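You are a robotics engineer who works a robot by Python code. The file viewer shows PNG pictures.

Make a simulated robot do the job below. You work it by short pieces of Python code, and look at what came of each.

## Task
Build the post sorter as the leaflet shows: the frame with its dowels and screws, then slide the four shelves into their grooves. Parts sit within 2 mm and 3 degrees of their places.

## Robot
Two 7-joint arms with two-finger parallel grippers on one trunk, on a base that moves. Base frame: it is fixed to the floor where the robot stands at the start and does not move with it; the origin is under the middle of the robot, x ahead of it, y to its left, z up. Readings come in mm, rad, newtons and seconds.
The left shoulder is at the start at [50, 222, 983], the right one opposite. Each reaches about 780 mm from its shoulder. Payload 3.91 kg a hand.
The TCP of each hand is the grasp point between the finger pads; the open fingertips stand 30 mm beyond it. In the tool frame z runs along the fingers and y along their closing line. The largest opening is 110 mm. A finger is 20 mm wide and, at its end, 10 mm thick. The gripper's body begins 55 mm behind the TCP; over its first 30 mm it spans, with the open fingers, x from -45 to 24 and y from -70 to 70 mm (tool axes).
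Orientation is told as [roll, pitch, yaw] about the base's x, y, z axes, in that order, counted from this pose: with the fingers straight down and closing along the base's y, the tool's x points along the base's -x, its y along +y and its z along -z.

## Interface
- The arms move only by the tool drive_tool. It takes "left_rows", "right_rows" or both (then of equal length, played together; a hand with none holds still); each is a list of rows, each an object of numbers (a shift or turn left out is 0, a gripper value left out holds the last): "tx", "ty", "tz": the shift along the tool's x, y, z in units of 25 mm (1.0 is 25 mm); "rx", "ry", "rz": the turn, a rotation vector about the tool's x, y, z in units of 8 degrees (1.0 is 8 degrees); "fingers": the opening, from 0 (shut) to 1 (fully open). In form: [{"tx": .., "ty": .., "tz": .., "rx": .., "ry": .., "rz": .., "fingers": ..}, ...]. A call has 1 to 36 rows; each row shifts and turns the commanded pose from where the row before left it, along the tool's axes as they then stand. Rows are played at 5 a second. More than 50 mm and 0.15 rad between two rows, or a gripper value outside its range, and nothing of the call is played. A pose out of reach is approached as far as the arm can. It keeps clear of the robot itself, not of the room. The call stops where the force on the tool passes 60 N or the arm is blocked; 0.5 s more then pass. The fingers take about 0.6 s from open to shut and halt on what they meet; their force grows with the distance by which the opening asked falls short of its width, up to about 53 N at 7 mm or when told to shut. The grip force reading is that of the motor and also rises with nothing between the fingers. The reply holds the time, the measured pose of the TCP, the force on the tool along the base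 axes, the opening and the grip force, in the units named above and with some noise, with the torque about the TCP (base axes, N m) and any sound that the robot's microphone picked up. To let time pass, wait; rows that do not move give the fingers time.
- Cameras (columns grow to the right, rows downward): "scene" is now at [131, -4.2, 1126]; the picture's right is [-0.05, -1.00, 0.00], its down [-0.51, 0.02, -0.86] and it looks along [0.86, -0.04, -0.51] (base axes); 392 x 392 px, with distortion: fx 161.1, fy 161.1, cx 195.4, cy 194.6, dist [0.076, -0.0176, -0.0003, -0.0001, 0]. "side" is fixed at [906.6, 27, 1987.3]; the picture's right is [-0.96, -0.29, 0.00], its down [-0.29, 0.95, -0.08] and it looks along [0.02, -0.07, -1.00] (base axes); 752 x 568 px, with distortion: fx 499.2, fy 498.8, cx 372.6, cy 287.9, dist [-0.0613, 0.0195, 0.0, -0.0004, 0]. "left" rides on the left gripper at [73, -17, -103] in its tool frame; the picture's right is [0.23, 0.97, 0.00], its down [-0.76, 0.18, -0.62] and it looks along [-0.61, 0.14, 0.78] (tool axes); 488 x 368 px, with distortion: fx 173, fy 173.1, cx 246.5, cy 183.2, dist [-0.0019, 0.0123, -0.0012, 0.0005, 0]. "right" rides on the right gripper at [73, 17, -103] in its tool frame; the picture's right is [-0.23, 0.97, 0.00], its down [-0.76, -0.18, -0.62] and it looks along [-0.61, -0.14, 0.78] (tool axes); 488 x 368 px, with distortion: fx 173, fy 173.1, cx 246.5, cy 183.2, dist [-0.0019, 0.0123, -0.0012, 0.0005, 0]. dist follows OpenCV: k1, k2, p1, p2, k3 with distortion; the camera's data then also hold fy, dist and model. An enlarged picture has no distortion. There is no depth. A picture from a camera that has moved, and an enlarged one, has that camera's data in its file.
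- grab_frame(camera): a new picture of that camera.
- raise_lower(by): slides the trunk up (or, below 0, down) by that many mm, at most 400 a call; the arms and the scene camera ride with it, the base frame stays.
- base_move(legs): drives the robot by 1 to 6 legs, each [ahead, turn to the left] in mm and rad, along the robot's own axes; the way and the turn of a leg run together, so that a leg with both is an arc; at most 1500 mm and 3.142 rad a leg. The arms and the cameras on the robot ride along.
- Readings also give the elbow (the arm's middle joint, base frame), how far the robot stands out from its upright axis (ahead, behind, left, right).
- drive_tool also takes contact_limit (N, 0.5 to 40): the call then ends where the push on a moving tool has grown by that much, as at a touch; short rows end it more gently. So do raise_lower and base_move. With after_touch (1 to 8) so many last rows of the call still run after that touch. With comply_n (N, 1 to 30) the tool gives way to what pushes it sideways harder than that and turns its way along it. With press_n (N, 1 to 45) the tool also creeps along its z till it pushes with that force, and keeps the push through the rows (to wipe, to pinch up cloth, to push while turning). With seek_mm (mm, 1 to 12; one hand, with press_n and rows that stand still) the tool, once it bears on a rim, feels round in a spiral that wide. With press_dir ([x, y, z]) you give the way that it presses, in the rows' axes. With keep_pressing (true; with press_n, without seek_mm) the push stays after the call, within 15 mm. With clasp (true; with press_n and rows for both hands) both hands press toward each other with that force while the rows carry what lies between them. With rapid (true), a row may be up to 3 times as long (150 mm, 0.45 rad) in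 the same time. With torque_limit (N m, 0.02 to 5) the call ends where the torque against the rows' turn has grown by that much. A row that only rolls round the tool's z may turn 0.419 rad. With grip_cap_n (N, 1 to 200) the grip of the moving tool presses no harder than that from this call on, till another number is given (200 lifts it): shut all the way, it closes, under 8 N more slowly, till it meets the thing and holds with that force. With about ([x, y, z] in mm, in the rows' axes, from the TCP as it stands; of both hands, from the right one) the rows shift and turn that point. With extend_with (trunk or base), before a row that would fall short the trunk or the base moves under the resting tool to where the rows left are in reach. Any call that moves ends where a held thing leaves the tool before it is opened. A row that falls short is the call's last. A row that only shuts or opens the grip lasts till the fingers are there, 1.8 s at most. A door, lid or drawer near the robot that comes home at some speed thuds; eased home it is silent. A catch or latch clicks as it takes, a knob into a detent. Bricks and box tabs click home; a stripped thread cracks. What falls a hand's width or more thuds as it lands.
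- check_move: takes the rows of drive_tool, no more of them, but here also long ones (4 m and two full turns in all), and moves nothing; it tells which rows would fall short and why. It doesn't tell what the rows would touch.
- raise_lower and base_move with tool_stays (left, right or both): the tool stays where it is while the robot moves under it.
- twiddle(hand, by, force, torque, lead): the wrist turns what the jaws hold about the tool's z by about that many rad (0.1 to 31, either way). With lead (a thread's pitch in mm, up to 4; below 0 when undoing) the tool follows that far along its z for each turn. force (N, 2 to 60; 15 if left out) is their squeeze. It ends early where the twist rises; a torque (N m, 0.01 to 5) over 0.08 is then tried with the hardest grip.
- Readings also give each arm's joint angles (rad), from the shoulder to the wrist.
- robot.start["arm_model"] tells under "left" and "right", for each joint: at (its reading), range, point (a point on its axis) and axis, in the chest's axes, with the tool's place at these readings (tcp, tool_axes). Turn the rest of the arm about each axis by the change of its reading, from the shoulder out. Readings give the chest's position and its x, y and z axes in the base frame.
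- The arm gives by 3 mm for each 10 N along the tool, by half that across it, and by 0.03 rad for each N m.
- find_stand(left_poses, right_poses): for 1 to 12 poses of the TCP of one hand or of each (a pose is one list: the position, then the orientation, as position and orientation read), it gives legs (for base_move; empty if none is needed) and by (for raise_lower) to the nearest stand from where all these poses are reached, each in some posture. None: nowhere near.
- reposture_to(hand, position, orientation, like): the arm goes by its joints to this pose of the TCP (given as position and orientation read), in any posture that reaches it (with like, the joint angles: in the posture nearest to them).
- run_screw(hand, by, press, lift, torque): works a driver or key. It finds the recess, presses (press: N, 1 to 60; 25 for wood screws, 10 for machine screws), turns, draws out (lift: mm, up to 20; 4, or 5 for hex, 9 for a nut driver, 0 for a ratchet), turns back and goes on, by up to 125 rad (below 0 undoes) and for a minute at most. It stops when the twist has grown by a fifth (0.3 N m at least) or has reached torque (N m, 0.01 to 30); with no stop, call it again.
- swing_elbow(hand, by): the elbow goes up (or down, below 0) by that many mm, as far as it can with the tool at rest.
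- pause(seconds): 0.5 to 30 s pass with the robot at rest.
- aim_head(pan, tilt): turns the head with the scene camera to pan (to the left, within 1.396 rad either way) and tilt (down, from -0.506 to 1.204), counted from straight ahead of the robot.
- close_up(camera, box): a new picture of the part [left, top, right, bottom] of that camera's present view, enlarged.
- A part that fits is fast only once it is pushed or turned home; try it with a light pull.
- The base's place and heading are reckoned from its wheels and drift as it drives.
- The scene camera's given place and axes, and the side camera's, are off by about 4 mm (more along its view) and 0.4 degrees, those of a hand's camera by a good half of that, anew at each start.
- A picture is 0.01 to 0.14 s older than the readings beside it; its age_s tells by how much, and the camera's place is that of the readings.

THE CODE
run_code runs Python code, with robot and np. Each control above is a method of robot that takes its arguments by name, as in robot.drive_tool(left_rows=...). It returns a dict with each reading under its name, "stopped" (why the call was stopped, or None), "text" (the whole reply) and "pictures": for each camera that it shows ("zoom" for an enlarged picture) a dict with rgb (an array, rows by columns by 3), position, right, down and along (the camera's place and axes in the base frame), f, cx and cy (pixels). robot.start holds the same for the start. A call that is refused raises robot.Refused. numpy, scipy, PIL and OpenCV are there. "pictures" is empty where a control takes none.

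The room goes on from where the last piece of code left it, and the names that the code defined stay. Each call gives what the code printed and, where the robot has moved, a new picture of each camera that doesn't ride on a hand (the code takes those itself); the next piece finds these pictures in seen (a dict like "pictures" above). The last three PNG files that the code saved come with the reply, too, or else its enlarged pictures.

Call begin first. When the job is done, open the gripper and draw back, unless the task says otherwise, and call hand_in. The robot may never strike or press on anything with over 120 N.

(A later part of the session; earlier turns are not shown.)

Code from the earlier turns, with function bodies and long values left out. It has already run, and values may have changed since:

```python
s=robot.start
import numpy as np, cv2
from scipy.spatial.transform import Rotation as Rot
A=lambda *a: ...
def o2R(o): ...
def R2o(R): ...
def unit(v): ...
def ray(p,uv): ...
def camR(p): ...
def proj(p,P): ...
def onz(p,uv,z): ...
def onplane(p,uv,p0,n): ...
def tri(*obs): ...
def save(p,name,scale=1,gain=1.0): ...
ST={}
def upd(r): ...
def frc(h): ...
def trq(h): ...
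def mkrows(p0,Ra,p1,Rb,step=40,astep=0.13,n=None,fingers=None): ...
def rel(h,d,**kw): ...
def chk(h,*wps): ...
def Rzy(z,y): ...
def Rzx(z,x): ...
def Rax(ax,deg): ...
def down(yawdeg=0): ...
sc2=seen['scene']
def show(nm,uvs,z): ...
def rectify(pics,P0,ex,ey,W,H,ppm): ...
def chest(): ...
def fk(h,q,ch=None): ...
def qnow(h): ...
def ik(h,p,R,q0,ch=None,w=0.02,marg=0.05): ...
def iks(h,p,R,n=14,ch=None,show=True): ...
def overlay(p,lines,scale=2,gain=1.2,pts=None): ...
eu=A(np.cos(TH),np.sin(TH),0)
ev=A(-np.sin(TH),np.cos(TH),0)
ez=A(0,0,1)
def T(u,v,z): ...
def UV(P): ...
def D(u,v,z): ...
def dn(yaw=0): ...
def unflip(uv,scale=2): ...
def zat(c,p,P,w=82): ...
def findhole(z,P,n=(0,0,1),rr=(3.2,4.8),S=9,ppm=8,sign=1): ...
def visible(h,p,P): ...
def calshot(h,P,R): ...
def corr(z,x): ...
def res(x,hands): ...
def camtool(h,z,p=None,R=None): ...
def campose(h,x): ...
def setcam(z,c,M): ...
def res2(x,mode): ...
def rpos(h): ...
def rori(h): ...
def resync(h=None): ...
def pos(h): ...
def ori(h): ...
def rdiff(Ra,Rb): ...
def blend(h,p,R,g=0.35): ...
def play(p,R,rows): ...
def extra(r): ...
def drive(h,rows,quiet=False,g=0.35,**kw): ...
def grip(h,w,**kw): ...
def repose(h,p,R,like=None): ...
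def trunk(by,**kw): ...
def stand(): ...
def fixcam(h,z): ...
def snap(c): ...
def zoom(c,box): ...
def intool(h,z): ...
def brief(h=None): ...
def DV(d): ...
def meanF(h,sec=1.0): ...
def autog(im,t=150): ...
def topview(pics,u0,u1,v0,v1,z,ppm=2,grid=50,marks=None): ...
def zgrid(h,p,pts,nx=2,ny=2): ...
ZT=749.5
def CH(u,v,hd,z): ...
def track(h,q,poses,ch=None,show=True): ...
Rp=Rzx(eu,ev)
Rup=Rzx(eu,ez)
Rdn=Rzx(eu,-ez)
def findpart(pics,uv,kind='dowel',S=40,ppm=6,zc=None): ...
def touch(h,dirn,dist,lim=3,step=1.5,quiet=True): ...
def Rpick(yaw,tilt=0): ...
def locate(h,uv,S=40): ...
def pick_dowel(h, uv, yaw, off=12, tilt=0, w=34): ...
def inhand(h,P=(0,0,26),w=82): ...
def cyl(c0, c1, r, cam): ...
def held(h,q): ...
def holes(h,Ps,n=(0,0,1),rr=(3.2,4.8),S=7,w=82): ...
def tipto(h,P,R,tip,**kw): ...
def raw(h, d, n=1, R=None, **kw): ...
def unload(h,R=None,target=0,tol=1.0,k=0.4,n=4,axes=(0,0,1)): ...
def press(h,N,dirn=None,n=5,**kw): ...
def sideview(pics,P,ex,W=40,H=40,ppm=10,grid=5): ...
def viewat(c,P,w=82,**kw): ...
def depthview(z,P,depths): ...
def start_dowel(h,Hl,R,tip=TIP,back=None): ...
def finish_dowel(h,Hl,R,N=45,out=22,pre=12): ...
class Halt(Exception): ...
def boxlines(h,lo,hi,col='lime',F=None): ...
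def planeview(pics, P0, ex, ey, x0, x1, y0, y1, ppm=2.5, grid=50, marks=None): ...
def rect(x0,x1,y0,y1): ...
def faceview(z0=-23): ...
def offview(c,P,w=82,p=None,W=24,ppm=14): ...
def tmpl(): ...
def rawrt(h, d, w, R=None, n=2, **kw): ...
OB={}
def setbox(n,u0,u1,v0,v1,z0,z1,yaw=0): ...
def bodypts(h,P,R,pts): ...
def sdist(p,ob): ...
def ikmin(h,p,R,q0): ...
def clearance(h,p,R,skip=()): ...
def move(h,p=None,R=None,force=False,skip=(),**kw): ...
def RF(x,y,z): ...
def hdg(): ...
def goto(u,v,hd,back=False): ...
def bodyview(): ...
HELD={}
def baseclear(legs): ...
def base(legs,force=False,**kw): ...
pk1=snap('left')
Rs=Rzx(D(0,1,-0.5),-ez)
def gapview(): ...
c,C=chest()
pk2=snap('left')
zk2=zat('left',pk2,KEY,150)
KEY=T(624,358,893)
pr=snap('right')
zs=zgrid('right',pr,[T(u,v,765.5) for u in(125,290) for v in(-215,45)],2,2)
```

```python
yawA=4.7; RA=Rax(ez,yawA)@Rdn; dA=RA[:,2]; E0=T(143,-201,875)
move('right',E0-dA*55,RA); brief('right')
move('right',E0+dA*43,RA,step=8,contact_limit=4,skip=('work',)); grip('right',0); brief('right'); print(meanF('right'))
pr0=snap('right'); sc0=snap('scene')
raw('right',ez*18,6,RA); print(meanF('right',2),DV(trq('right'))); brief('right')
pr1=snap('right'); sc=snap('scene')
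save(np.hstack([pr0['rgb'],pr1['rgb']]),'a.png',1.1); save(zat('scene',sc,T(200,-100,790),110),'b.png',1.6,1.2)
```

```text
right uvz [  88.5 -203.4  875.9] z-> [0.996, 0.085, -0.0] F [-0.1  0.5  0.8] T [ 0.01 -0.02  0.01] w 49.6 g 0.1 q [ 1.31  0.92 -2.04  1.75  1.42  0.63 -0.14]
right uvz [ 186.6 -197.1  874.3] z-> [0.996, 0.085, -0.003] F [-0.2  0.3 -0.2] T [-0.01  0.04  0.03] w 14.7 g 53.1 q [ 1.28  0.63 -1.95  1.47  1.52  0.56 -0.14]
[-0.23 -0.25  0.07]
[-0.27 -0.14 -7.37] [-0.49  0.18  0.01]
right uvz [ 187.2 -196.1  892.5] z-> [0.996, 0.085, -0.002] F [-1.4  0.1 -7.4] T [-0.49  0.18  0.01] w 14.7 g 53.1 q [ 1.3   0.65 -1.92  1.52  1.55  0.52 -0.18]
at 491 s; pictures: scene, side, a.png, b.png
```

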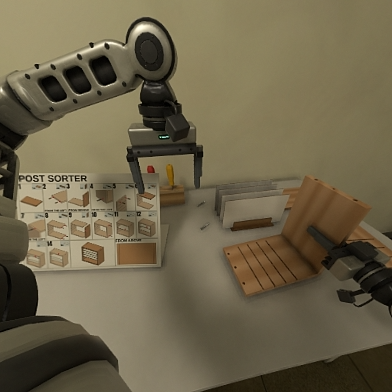

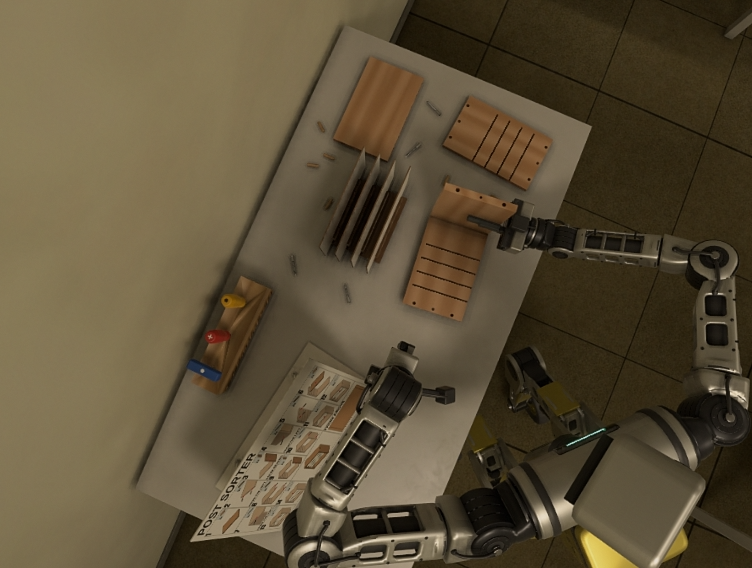

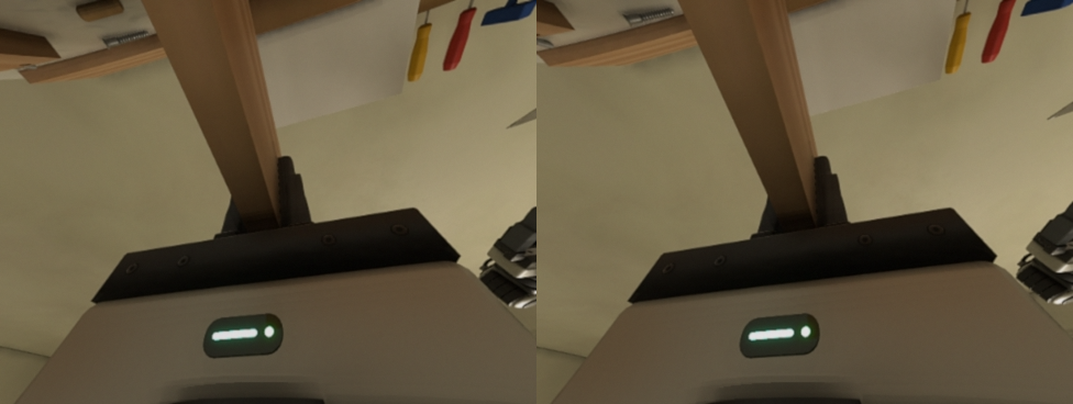

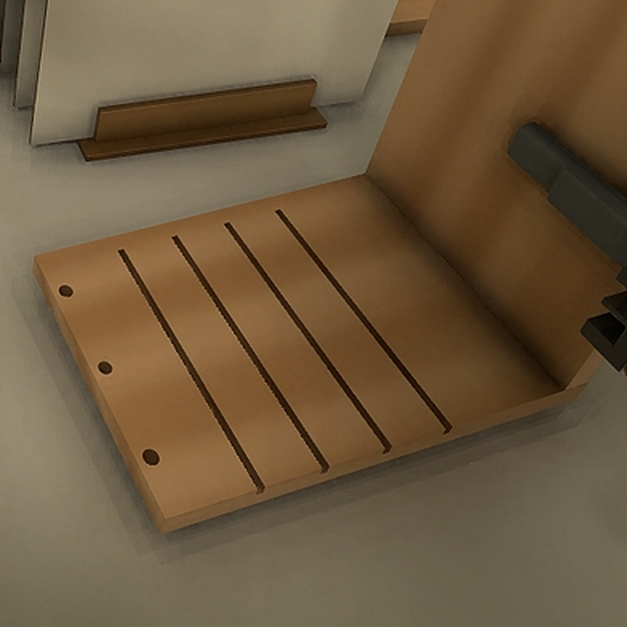

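```python
move('left',T(220,430,1110),dn(0))
OB.pop('work',None)
P1=T(135,-110,925)
chk('right',(T(170,-170,925),RA),(P1,Rdn),(P1,Rp),(P1,Rup),(T(130,-70,880),Rup))
track('right',qnow('right'),[(P1,Rdn),(P1,Rp),(P1,Rup),(T(130,-70,880),Rup)]);
```

```text
Traceback (most recent call last):
  File "code75", line 2, in <module>
    move('left',T(220,430,1110),dn(0))
    ~~~~^^^^^^^^^^^^^^^^^^^^^^^^^^^^^^
  File "code64", line 50, in move
    return _move(h,p,R,**kw)
  File "code47", line 11, in move
    if 'every row is in reach' not in t: raise Halt(h+' '+str(UV(p).round())+' '+t)
                                         ^^^^^^^^^^^^^^^^^^^^^^^^^^^^^^^^^^^^^^^^^^
Halt: left [ 220.  430. 1110.] left hand would fall short: row 3, 4, 5, 6 (row 3: joint 1, 6 at its end (1 is at the shoulder); short by 15.0 mm and 0.0 rad; another posture of the arm reaches the last pose; with extend_with the robot looks for a place from which the rows are in reach)
at 491 s; pictures: scene, side
```

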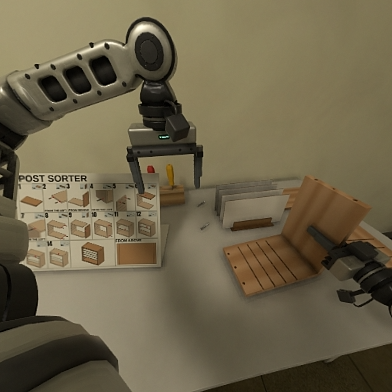

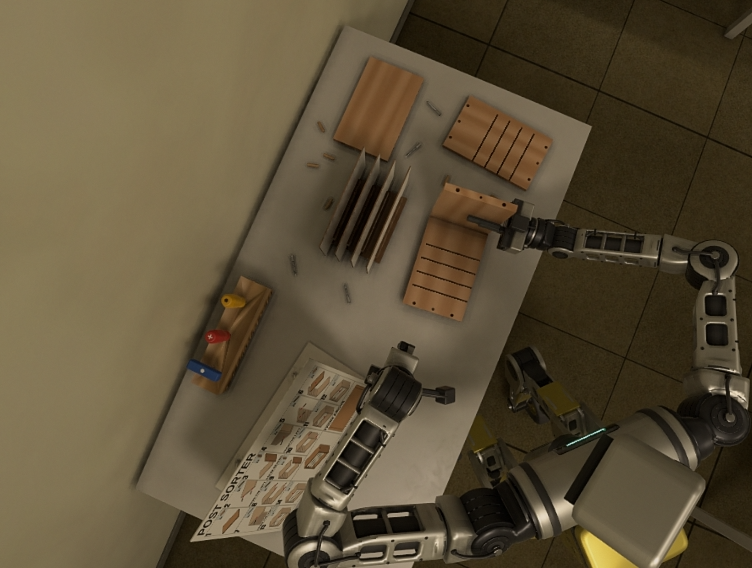

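```python
move('left',T(380,330,1110),dn(0))
OB.pop('work',None)
P1=T(135,-130,925)
chk('right',(T(170,-170,925),RA),(P1,Rdn),(P1,Rp),(P1,Rup),(T(130,-70,880),Rup))
track('right',qnow('right'),[(P1,Rdn),(P1,Rp),(P1,Rup),(T(130,-70,880),Rup)]);
```

```text
every row is in reach
   q [ 1.05  0.83 -1.61  1.98  2.17  0.49 -1.05] err 0.0 marg 0.54 (j4) elbow [-314. -231. 1002.]
   q [ 0.96  0.83 -1.5   1.98  2.2   0.44  0.44] err 0.0 marg 0.54 (j4) elbow [-321. -224.  987.]
   q [ 0.86  0.82 -1.38  1.98  2.25  0.38  1.91] err 0.0 marg 0.54 (j4) elbow [-327. -216.  972.]
   q [ 0.62  0.7  -1.32  1.98  2.16  0.45  1.77] err 0.0 marg 0.53 (j4) elbow [-324. -181.  919.]
at 493 s; pictures: scene, side
```

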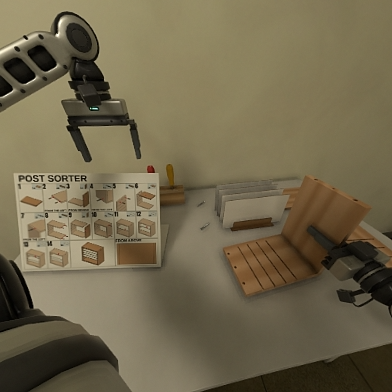

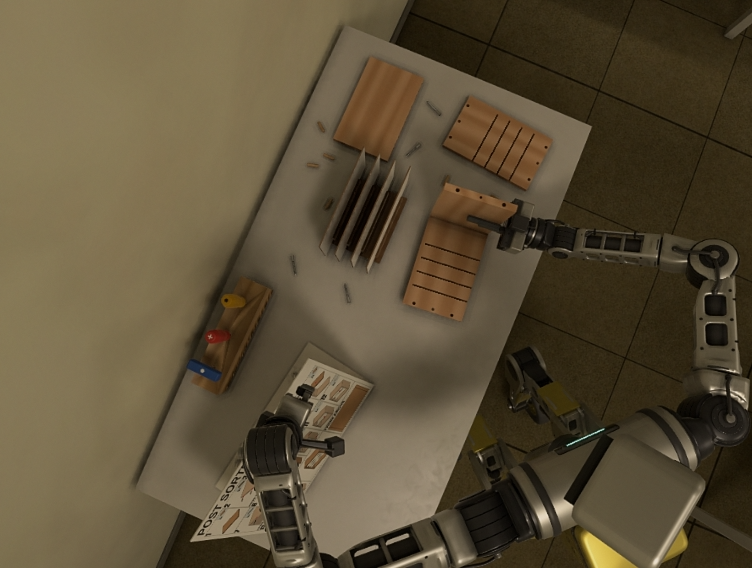

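```python
move('right',T(175,-180,920),RA,step=15); move('right',P1,Rdn,step=15)
move('right',P1,Rp,astep=0.06); brief('right')
move('right',P1,Rup,astep=0.06); brief('right')
move('right',T(135,-70,890),Rup,step=10); print(touch('right',-ez,16,lim=4,step=1)); print(meanF('right'),DV(trq('right'))); brief('right')
sc=snap('scene'); save(zat('scene',sc,T(170,-130,900),150),'a.png',1.8,1.2)
```

```text
right uvz [ 134.5 -129.9  925.5] z-> [1.0, 0.004, -0.001] F [ 0.8 -0.3 -6.9] T [-0.4   0.22 -0.06] w 14.7 g 52.9 q [ 1.01  0.83 -1.56  1.98  2.19  0.46  0.48]
right uvz [ 135.9 -131.3  923.3] z-> [1.0, 0.0, 0.0] F [ 1.1  0.7 -7.9] T [0.38 0.25 0.  ] w 14.7 g 53.5 q [ 0.63  0.76 -1.09  1.97  2.54  0.26  1.49]
True
[ 0.17 -0.48 -2.89] [ 0.44 -0.05 -0.05]
right uvz [134.8 -71.6 878.6] z-> [1.0, -0.001, 0.003] F [-0.5 -1.2 -4. ] T [ 0.44 -0.05 -0.05] w 14.7 g 53.3 q [ 0.43  0.62 -1.07  1.97  2.34  0.31  1.46]
at 513 s; pictures: scene, side, a.png
```

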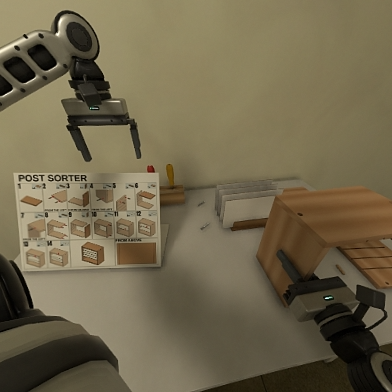

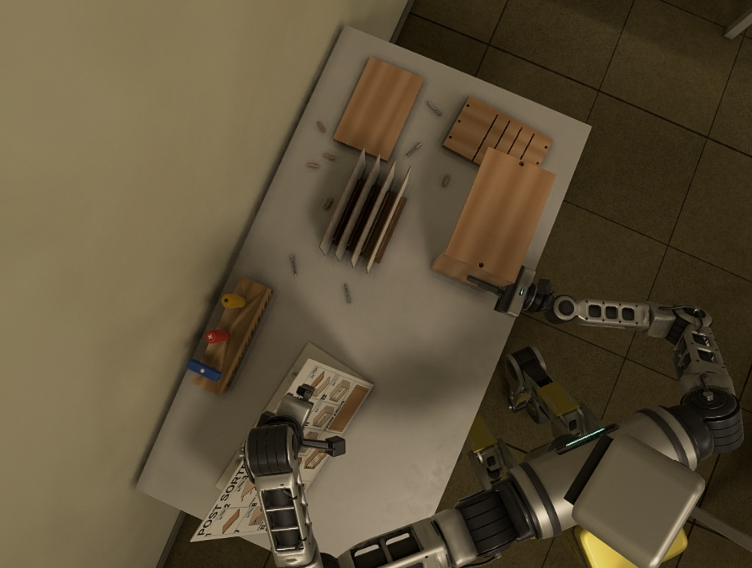

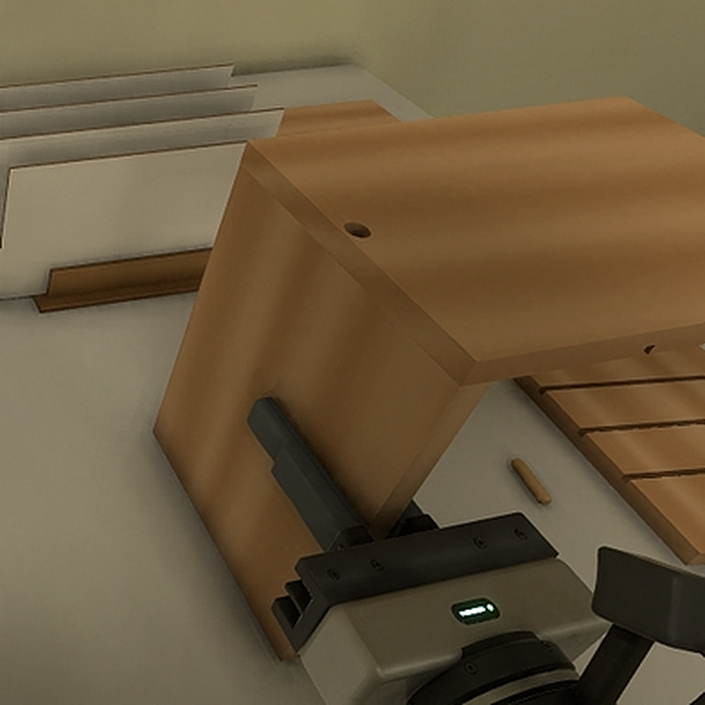

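```python
raw('right',-ez*2,2,Rup); print(meanF('right'),DV(trq('right')))
setbox('w_bot',90,242,-80,-62,750,1006); setbox('w_side',90,242,-303,-62,989,1006)
move('left',T(400,150,1090),dn(-20)); move('left',T(440,80,960),dn(-40)); brief('left')
pl=snap('left'); z=zat('left',pl,T(415,75,754),82)
topview([pl,z],375,455,35,115,753.7,8,10).save('a.png'); topview([pl],330,600,-60,200,750,2.5,50).save('b.png')
```

```text
[-0.21 -0.68  0.22] [0.28 0.33 0.04]
left uvz [440.6  81.8 959.7] z-> [-0.003, 0.003, -1.0] F [-0.4  0.4 -0.3] T [-0.01  0.01  0.  ] w 109.6 g 0.0 q [ 1.95  0.68 -2.15  1.12  1.98 -1.42  0.4 ]
at 519 s; pictures: scene, side, a.png, b.png
```

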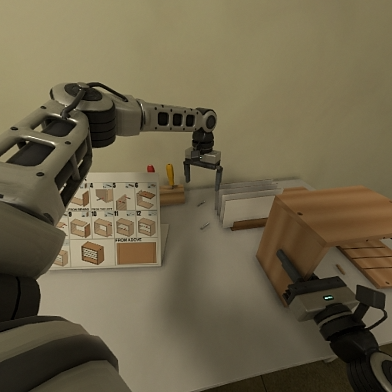

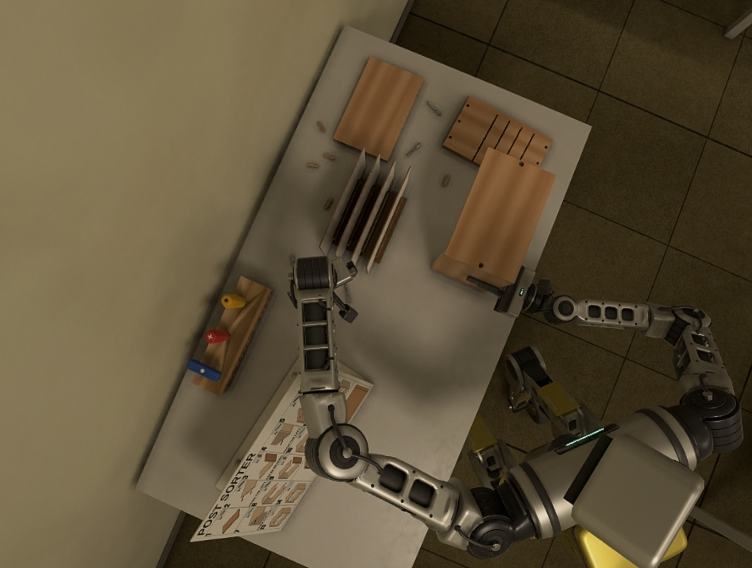

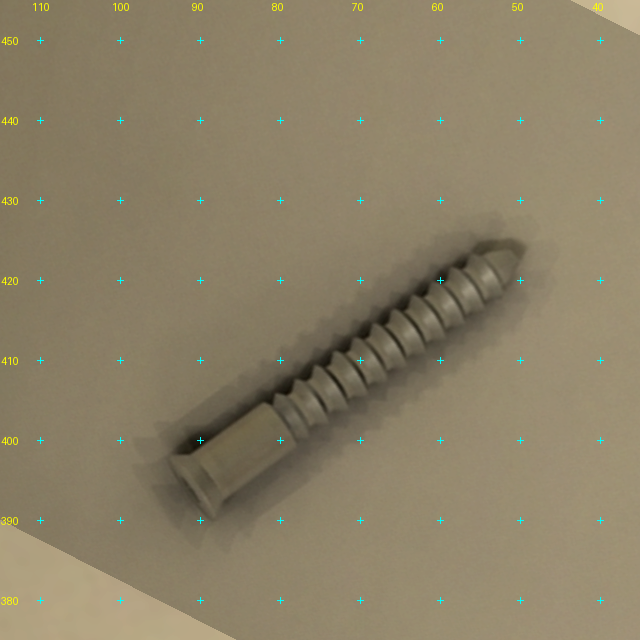

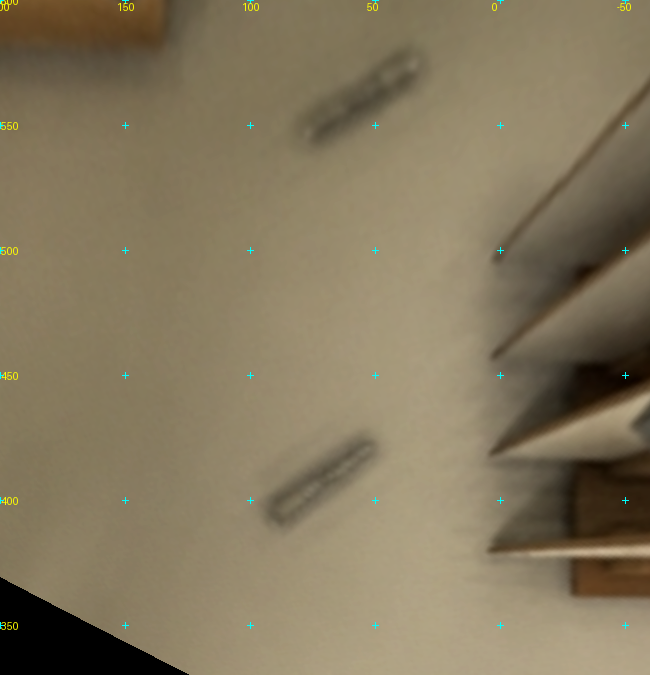

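```python
setbox('rack',358,500,-243,14,750,905)
def dirv(a): return D(np.cos(np.radians(a)),np.sin(np.radians(a)),0)
def screwview(h,head,a,marks=True):
    c=T(*head,ZT+4.3)+dirv(a)*25; p=snap(h); z=zat(h,p,c,110); q=UV(c)
    return topview([p,z],q[0]-35,q[0]+35,q[1]-35,q[1]+35,ZT+4.3,8,10,marks=[[head,UV(T(*head,0)+dirv(a)*50)[:2]]])
def Rpick(yaw,tilt=0): return dn(yaw)@Rax([0,1,0],-tilt)
hd=(394.2,91.2); a=-54.3; tilt=8; R=Rpick(a,tilt); print(DV(R[:,2]),DV(R[:,0]))
COR=A(10,0,30)
g0=T(*hd,ZT)+dirv(a)*4.5
tipto('left',g0+ez*90,R,COR,fingers=30/110); tipto('left',g0+ez*14,R,COR); brief('left')
screwview('left',hd,a).save('a.png')
```

```text
[ 0.08 -0.11 -0.99] [-0.58  0.8  -0.14]
  near: left [400.  83. 795.] {('fore', 'leaflet'): 15}
left uvz [400.3  83.1 792.9] z-> [0.079, -0.114, -0.99] F [-0.2  0.4  1.1] T [ 0.   -0.03 -0.01] w 29.8 g 0.0 q [ 1.67  0.78 -2.17  1.41  1.67 -0.94  0.44]
at 521 s; pictures: scene, side, a.png
```

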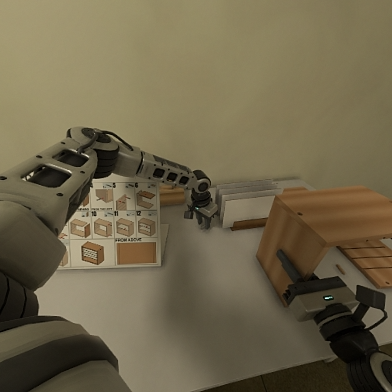

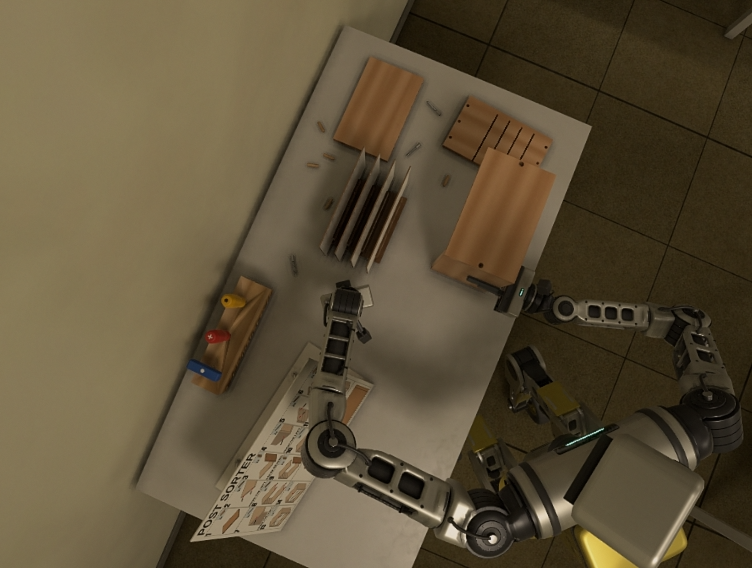

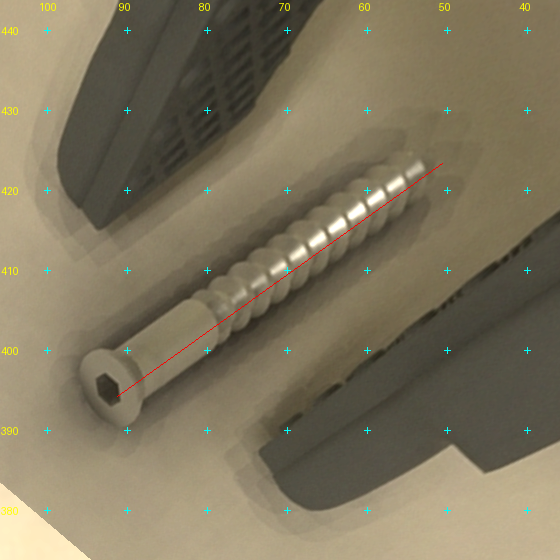

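```python
def nowclear(h):
    w={}
    for c,r,nm in bodypts(h,pos(h),ori(h),fk(h,qnow(h))[2]):
        for k,ob in OB.items(): w[nm,k]=min(w.get((nm,k),1e9),sdist(c,ob)-r)
    return {k:int(v) for k,v in w.items() if v<45 and k[0]!='finger'}
print(nowclear('left'),UV(ST['left_elbow']))
upd(robot.swing_elbow(hand='left',by=50)); blend('left',pos('left'),ori('left')); print(nowclear('left'),UV(ST['left_elbow']))
g0=T(395.2,92.5,ZT)+dirv(a)*4.5
tipto('left',g0+ez*5,R,COR); print(touch('left',-ez,9,lim=2.5),UV(held('left',COR))); rel('left',ez*0.4); grip('left',0); brief('left')
rel('left',ez*50,step=12); brief('left')
z=inhand('left',(-5,0,26),110); save(z['rgb'][::-1,::-1],'a.png',1.3,1.8)
```

```text
{('fore', 'leaflet'): 14, ('wrist', 'rack'): 44, ('body', 'rack'): 25} [ 309.63  347.72 1113.7 ]
{('fore', 'leaflet'): 30, ('wrist', 'rack'): 44, ('body', 'rack'): 25} [ 296.55  312.75 1163.7 ]
True [397.53  89.15 749.2 ]
left uvz [401.2  85.8 781.1] z-> [0.08, -0.114, -0.99] F [-0.4 -0.2 -0.7] T [-0.    0.01 -0.02] w 5.4 g 53.4 q [ 1.76  0.68 -2.42  1.38  1.86 -0.77  0.38]
  near: left [401.  85. 831.] {('fore', 'leaflet'): 24}
left uvz [401.5  83.9 832.8] z-> [0.08, -0.115, -0.99] F [ 0.4 -0.2 -0.3] T [-0.01 -0.01  0.02] w 5.4 g 53.1 q [ 1.81  0.79 -2.25  1.46  1.76 -0.96  0.41]
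at 528 s; pictures: scene, side, a.png
```

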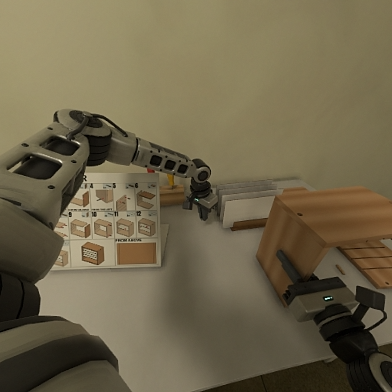

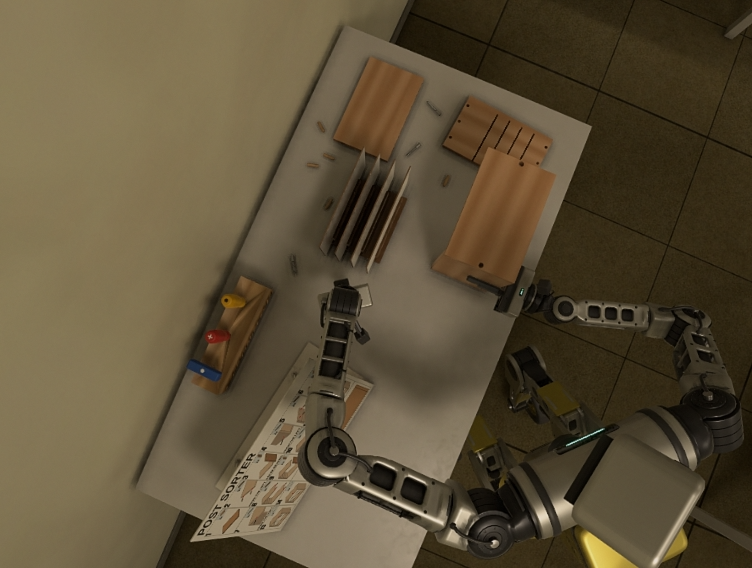

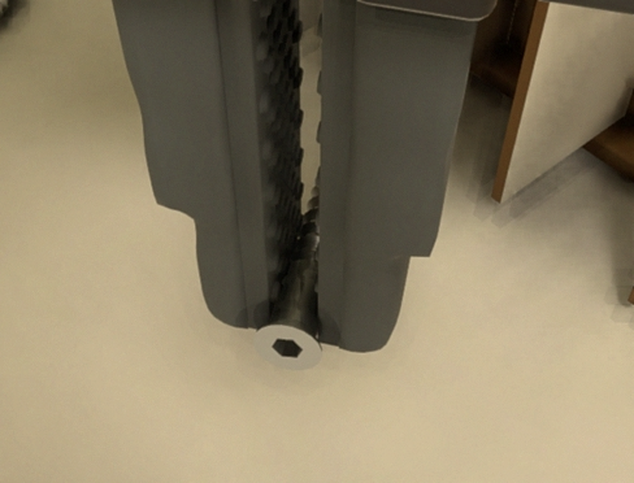

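```python
SH=COR+R.T@(-4.5*dirv(a)+4.6*ez); SD=R.T@(dirv(a)*np.cos(0.035)-ez*np.sin(0.035)); STIP=SH+SD*50; print(SH,SD,STIP)
def Rinsert(dtool,hor):
    # tool orientation with dtool pointing straight down and the fingers heading along hor
    Rt=Rzx(hor,ez); ang=np.degrees(np.arctan2(dtool[2],-dtool[0])); Rr=Rt@Rax([0,1,0],-ang); assert (Rr@dtool)[2]<-0.999,(Rr@dtool); return Rr
Ri=Rinsert(SD,D(0,-1,0)); Rv=Rzx(-ev,ez)@Rax([0,1,0],-40)
HS=held('right',(125.5,0,32)); print(UV(HS))
move('left',T(380,80,1000),dn(-30)); move('left',T(300,100,1080),dn(20))
chk('left',(T(250,80,1080),dn(80)),(T(200,-40,1080),Rv),(T(200,0,1070),Ri),(HS+ez*5-Ri@STIP,Ri),(HS-ez*22-Ri@STIP,Ri))
track('left',qnow('left'),[(T(250,80,1080),dn(80)),(T(200,-40,1080),Rv),(T(200,0,1070),Ri),(HS+ez*5-Ri@STIP,Ri)]);
```

```text
[13.82 -0.   24.82] [-0.98  0.    0.17] [-35.42   0.    33.51]
[ 164.16  -70.34 1005.3 ]
left hand would fall short: row 5, 6, 7, 8, 9 (row 5: joint 3, 7 at its end (1 is at the shoulder); short by 36.0 mm and 0.244 rad; another posture of the arm reaches the last pose; with extend_with the robot looks for a place from which the rows are in reach)
   q [ 2.54  0.6  -2.35  1.77  2.3  -1.37  2.95] err 0.0 marg 0.05 (j7) elbow [ 231.  365. 1314.]
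   q [ 2.58  0.55 -2.52  1.98  2.5  -0.26  2.95] err 13.7 marg 0.05 (j3) elbow [ 221.  361. 1324.]
   q [ 2.26  1.03 -2.38  2.37  2.81  0.42  2.1 ] err 0.0 marg 0.05 (j5) elbow [ 282.  444. 1205.]
   q [ 2.14  0.77 -2.32  2.33  2.81  0.64  2.19] err 0.0 marg 0.05 (j5) elbow [ 289.  365. 1221.]
at 532 s; pictures: scene, side
```

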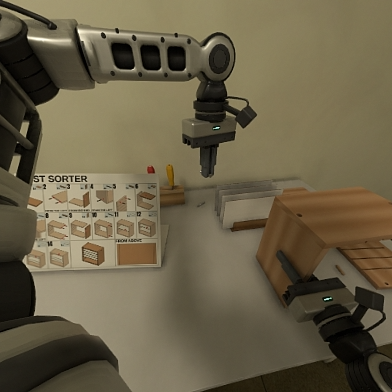

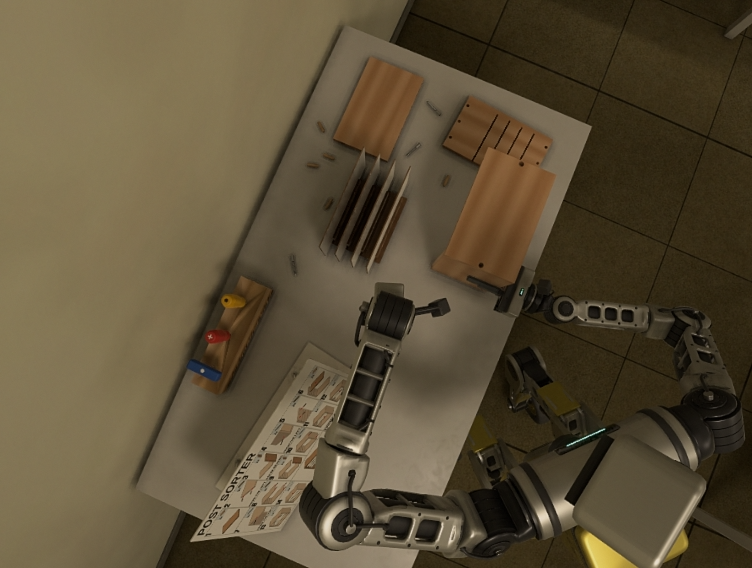

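```python
def jpath(h,qs,p_end=None,R_end=None):
    q0=qnow(h); W=[]; 
    for q1 in qs:
        n=int(np.ceil(np.abs(q1-q0).max()/0.02)); W+=[q0+(q1-q0)*i/n for i in range(1,n+1)]; q0=q1
    F=[fk(h,q) for q in W]; P0,T0,_=fk(h,qnow(h)); dp=pos(h)-P0; dw=rdiff(T0,ori(h))
    out=[];lp,lR=pos(h),ori(h);N=len(F)
    for i,(P,Tt,pts) in enumerate(F):
        f=1-(i+1)/N; P=P+dp*f; Tt=Rot.from_rotvec(dw*f).as_matrix()@Tt
        if i==N-1 or np.linalg.norm(P-lp)>28 or np.linalg.norm(rdiff(lR,Tt))>0.085: out.append((P,Tt,pts)); lp,lR=P,Tt
    return out
def jmove(h,qs,dry=False,skip=()):
    W=jpath(h,qs); worst={}; o='left' if h=='right' else 'right'; So=bodypts(o,pos(o),ori(o),fk(o,qnow(o))[2])
    for P,Q,pts in W:
        for c,r,nm in bodypts(h,P,Q,pts)+[(P+Q@np.array(q),5,'held') for q in HELD.get(h,[])]:
            for k,ob in OB.items():
                if k not in skip: worst[nm,k]=min(worst.get((nm,k),1e9),sdist(c,ob)-r)
            worst[nm,'arm']=min(worst.get((nm,'arm'),1e9),min(np.linalg.norm(c-c2)-r-r2 for c2,r2,_ in So))
    w={k:int(v) for k,v in worst.items() if v<30}
    rows=[];p,R=pos(h),ori(h)
    for P,Q,_ in W: rows+=mkrows(p,R,P,Q,n=1); p,R=P,Q
    Ps=UV([x[0] for x in W]); print('jmove',len(rows),'rows; box',Ps.min(0).round(),Ps.max(0).round(),'near',w)
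    if dry: return
    if w and min(w.values())<10: raise Halt('jmove clearance')
    for i in range(0,len(rows),36):
        t=robot.check_move(**{h+'_rows':rows[i:i+36]})['text']
        if 'every row is in reach' not in t: raise Halt(t)
        r=drive(h,rows[i:i+36])
        if r['stopped']: raise Halt(r['stopped'])
    print(' ->',qnow(h),'wanted',qs[-1])
Pv=T(215,-20,1085)
o=iks('left',Pv,Rv); o2=iks('left',HS+ez*5-Ri@STIP,Ri); print(qnow('left'))
```

```text
q [ 1.44  0.88 -1.07  2.1  -1.8   1.16  0.44] margin 0.42 elbow [ 924.  274. 1096.]
q [ 1.66  0.93 -1.33  2.1   1.41 -1.01 -2.67] margin 0.33 elbow [ 924.  288. 1134.]
q [-0.76  2.3   0.95  2.1   1.66 -0.53 -2.65] margin 0.26 elbow [ 886.  308. 1259.]
q [-0.68  2.35  0.85  2.1  -1.43  0.47  0.48] margin 0.22 elbow [ 876.  307. 1275.]
q [ 0.96  0.86 -1.02  2.33  0.46 -0.71 -2.31] margin 0.19 elbow [ 904.  293. 1003.]
q [ 1.35  0.95 -1.44  2.33  0.24 -0.62 -1.91] margin 0.19 elbow [ 922.  295. 1073.]
q [ 0.51  0.47 -0.48  2.33 -2.49  1.    0.22] margin 0.19 elbow [817. 261. 886.]
q [ 0.33 -0.05 -0.18  2.33  0.62 -1.34  2.88] margin 0.13 elbow [685. 195. 838.]
q [ 2.14  0.77 -2.32  2.33  2.81  0.64  2.19] margin 0.05 elbow [ 903.  266. 1221.]
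[ 2.36  0.78 -2.13  1.67  2.1  -1.57  1.86]
at 532 s; pictures: none, as the robot has not moved
```

```python
HELD['left']=[STIP]
jmove('left',[o[1][0]])
move('left',T(215,-60,1085),Rv); brief('left')
Y1,im1,ob1=holes('left',[HS],rr=(4.2,5.6))
move('left',T(205,0,1062),Ri); brief('left')
Y2,im2,ob2=holes('left',[HS],rr=(4.2,5.6))
X,e=tri(ob1[0],ob2[0]); print(UV(X),e); save(np.hstack([im1,im2]),'a.png',1.3)
sc=snap('scene'); z=zat('scene',sc,held('left',SH+SD*25),66); overlay(z,cyl(held('left',SH),held('left',STIP),3.5,z['position']),scale=1.4,gain=1.3).save('b.png')
```

```text
jmove 57 rows; box [ 215.  -20. 1050.] [ 299.   97. 1085.] near {}
 -> [ 1.96  0.94 -1.68  2.09  1.5  -0.83 -2.66] wanted [ 1.66  0.93 -1.33  2.1   1.41 -1.01 -2.67]
left uvz [ 215.7  -59.  1085.7] z-> [-0.002, -0.764, -0.646] F [ 0.2  0.5 -1. ] T [-0.01 -0.02  0.02] w 5.4 g 53.7 q [ 1.93  0.81 -1.67  1.97  1.49 -0.82 -2.64]
  hole [ 166.15  -71.1  1005.3 ] r 4.87 sc 0.37
left uvz [ 204.1    0.7 1060.1] z-> [-0.003, -0.985, -0.174] F [ 1.3  0.4 -0.7] T [ 0.02  0.03 -0.02] w 5.4 g 52.5 q [ 1.44  1.19 -1.5   2.35  0.38 -0.41 -1.99]
  hole [ 162.72  -71.51 1005.3 ] r 4.22 sc 0.41
[ 164.47  -71.06 1005.36] [1.62, 1.62]
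at 548 s; pictures: scene, side, a.png, b.png
```

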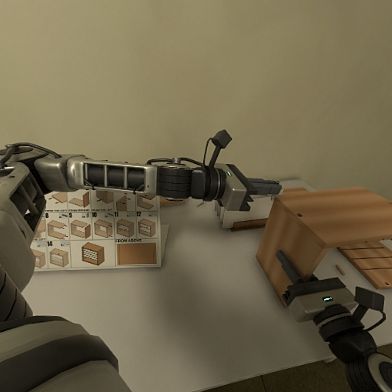

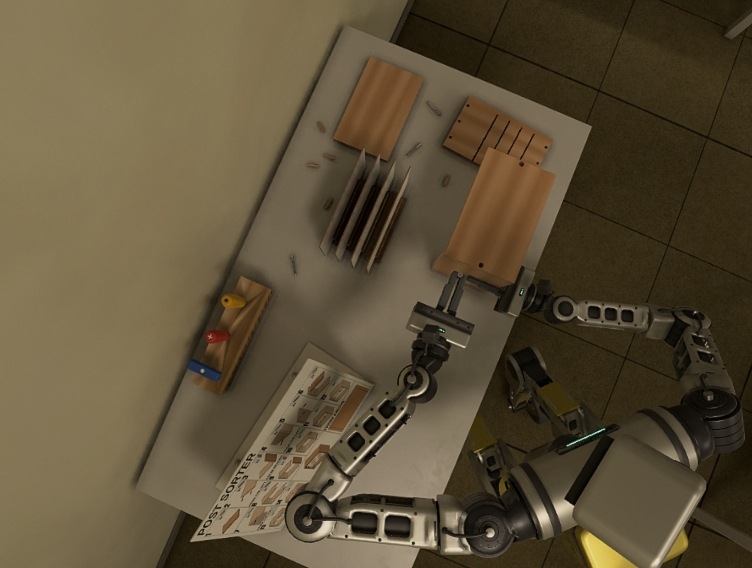

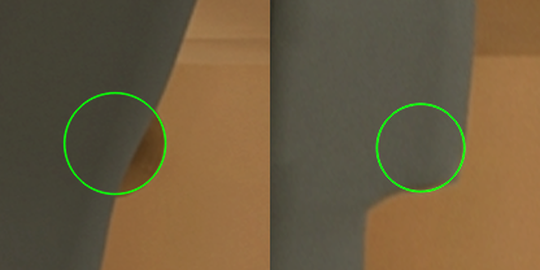

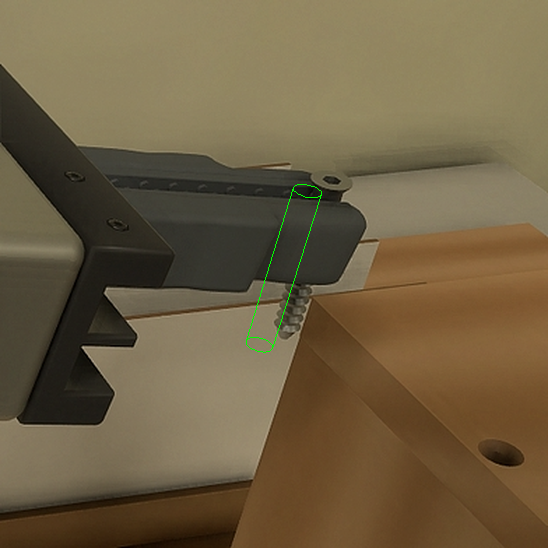

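```python
move('left',T(140,-25,1062),Ri); Y2,im2,ob2=holes('left',[HS],rr=(4.2,5.6))
move('left',T(140,-70,1075),Rv); Y1,im1,ob1=holes('left',[HS],rr=(4.2,5.6))
X,e=tri(ob1[0],ob2[0]); print(UV(X),e); save(np.hstack([im1,im2]),'a.png',1.3)
```

```text
hole [ 166.07  -68.83 1005.3 ] r 5.31 sc 0.99
  hole [ 165.27  -70.14 1005.3 ] r 5.40 sc 0.99
[ 165.75  -70.41 1003.51] [0.41, 0.41]
at 551 s; pictures: scene, side, a.png
```

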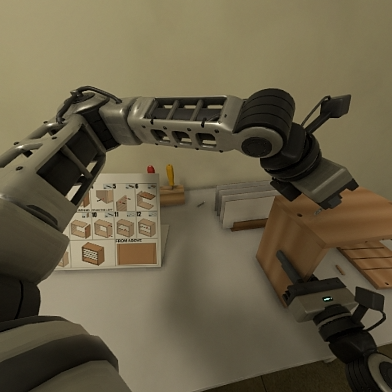

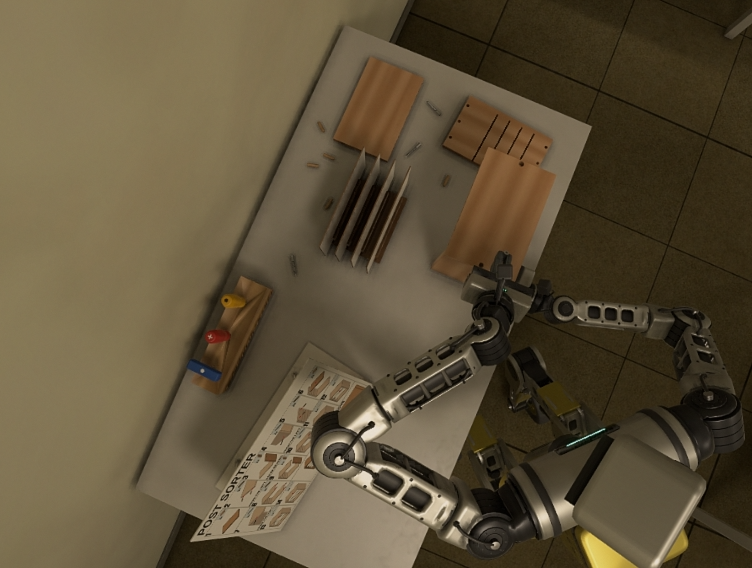

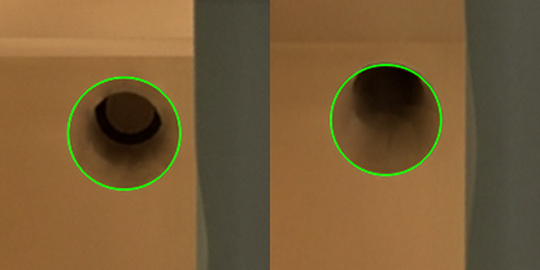

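```python
HS=T(165.7,-70.4,1004.5)
tipto('left',HS+ez*15+ev*10,Ri,STIP,skip=('w_side','w_bot')); tipto('left',HS+ez*3,Ri,STIP,step=8)
print(touch('left',-ez,26,lim=3,step=1.2),HS[2]-held('left',STIP)[2],meanF('left'))
sc=snap('scene'); save(zat('scene',sc,HS+ez*15,66),'a.png',1.3,1.3)
```

```text
True 18.962386993500786 [-0.05 -0.23  0.9 ]
at 559 s; pictures: scene, side, a.png
```

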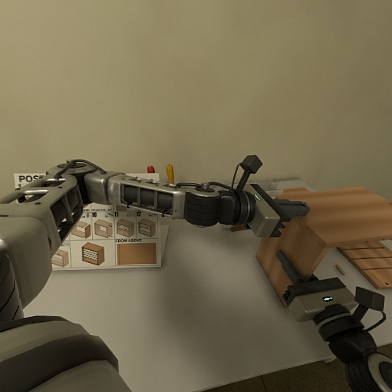

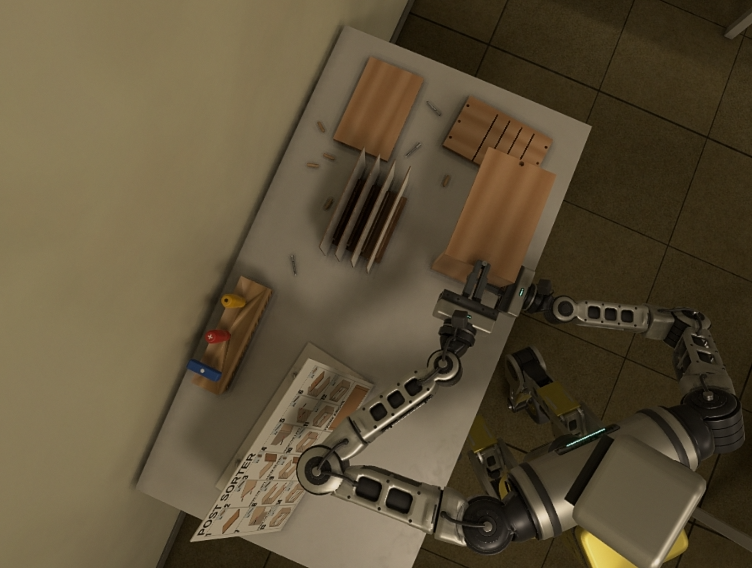

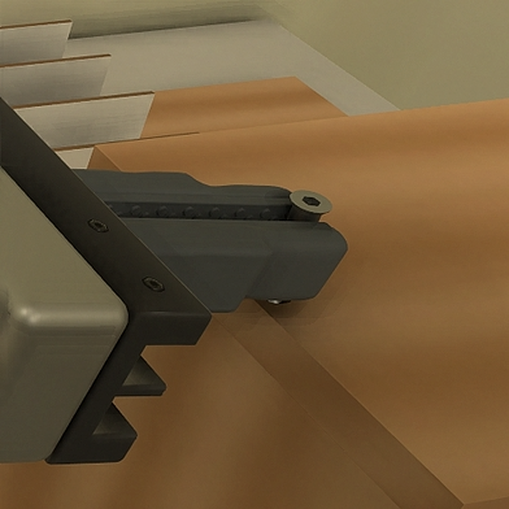

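```python
grip('left',26); resync('left'); HELD['left']=[]
move('left',pos('left')+ev*25+ez*8,step=10,skip=('w_side','w_bot')); move('left',T(205,0,1080),Ri)
setbox('screw',158,173,-78,-63,1005,1037)
Rk=Rax(ev,-11)@dn(-1.6)
q,e,ea,_=ik('left',T(330,130,1080),dn(0),A(2.2,0.8,-2.0,1.6,2.0,-1.5,1.2)); print(q,e)
jmove('left',[q])
red=tri((pk1,unflip((391,330),1.5)),(s['pictures']['side'],(211,337))); print(UV(red[0]),red[1])
yel=tri((s['pictures']['side'],(226,301)),(sc2,(269.2,177.5))); print(UV(yel[0]),yel[1])
sc=snap('scene'); save(zat('scene',sc,HS+ez*15,66),'a.png',1.3,1.3)
```

```text
[ 2.14  0.94 -1.83  1.66  1.92 -1.75  1.49] 0.002234122624409265
jmove 45 rows; box [ 214.   -5. 1033.] [ 354.  130. 1080.] near {}
 -> [ 1.92  0.95 -1.51  1.65  1.81 -1.89  1.52] wanted [ 2.14  0.94 -1.83  1.66  1.92 -1.75  1.49]
[618.52 279.86 955.  ] [0.55, 0.55]
[621.23 197.66 952.1 ] [1.41, 1.41]
at 572 s; pictures: scene, side, a.png
```

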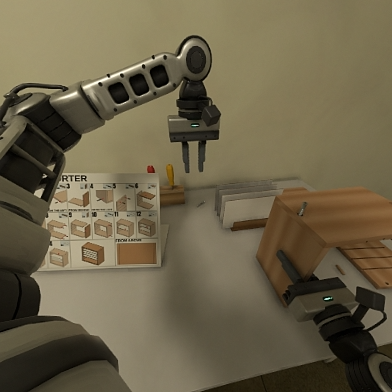

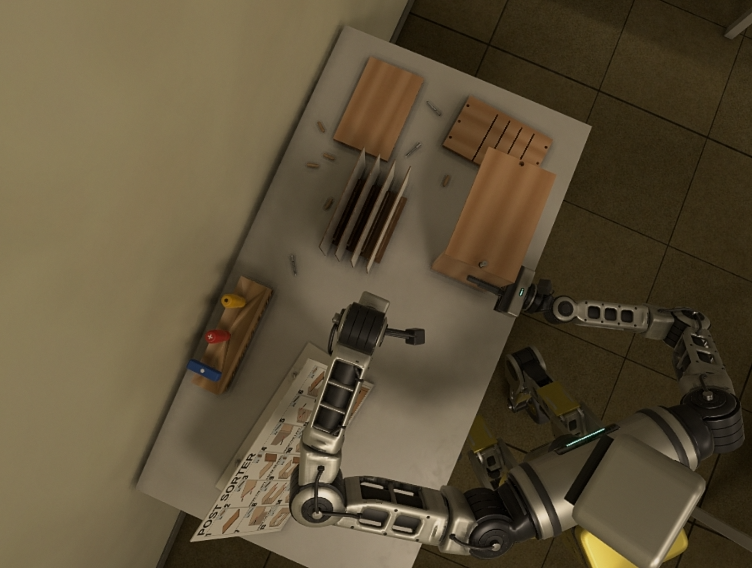

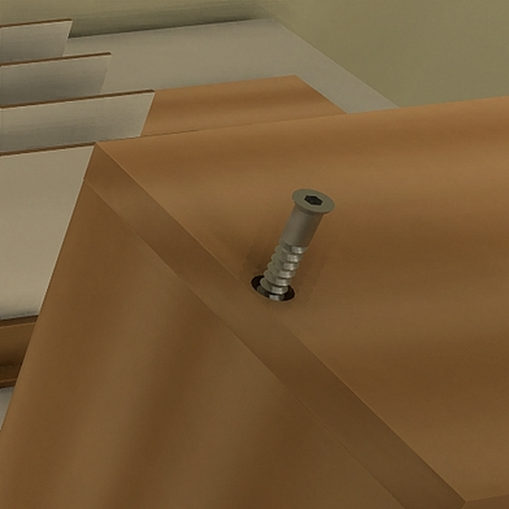

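```python
setbox('red',603,635,260,291,830,955)
BAR=A(0,0,20); Bc=KEY-ez*9
move('left',T(450,200,1090),dn(0),fingers=50/110); tipto('left',Bc+ez*120+D(-10,-10,0),Rk,BAR)
tipto('left',Bc+ez*45,Rk,BAR); brief('left'); print(nowclear('left'))
pk3=snap('left'); zk3=zat('left',pk3,KEY,150)
a=np.array(topview([pk3,zk3],570,680,320,400,893,6,10)); save(a,'a.png')
```

```text
!err left [-1.76  3.05 -1.43] 0.008
left uvz [620.1 356.1 949.5] z-> [0.203, -0.001, -0.979] F [-0.2  0.8 -0.5] T [-0.04  0.01  0.  ] w 50.6 g 0.1 q [ 1.65  1.05 -1.62  0.58  1.51 -1.42  0.28]
{('body', 'red'): 40}
at 577 s; pictures: scene, side, a.png
```

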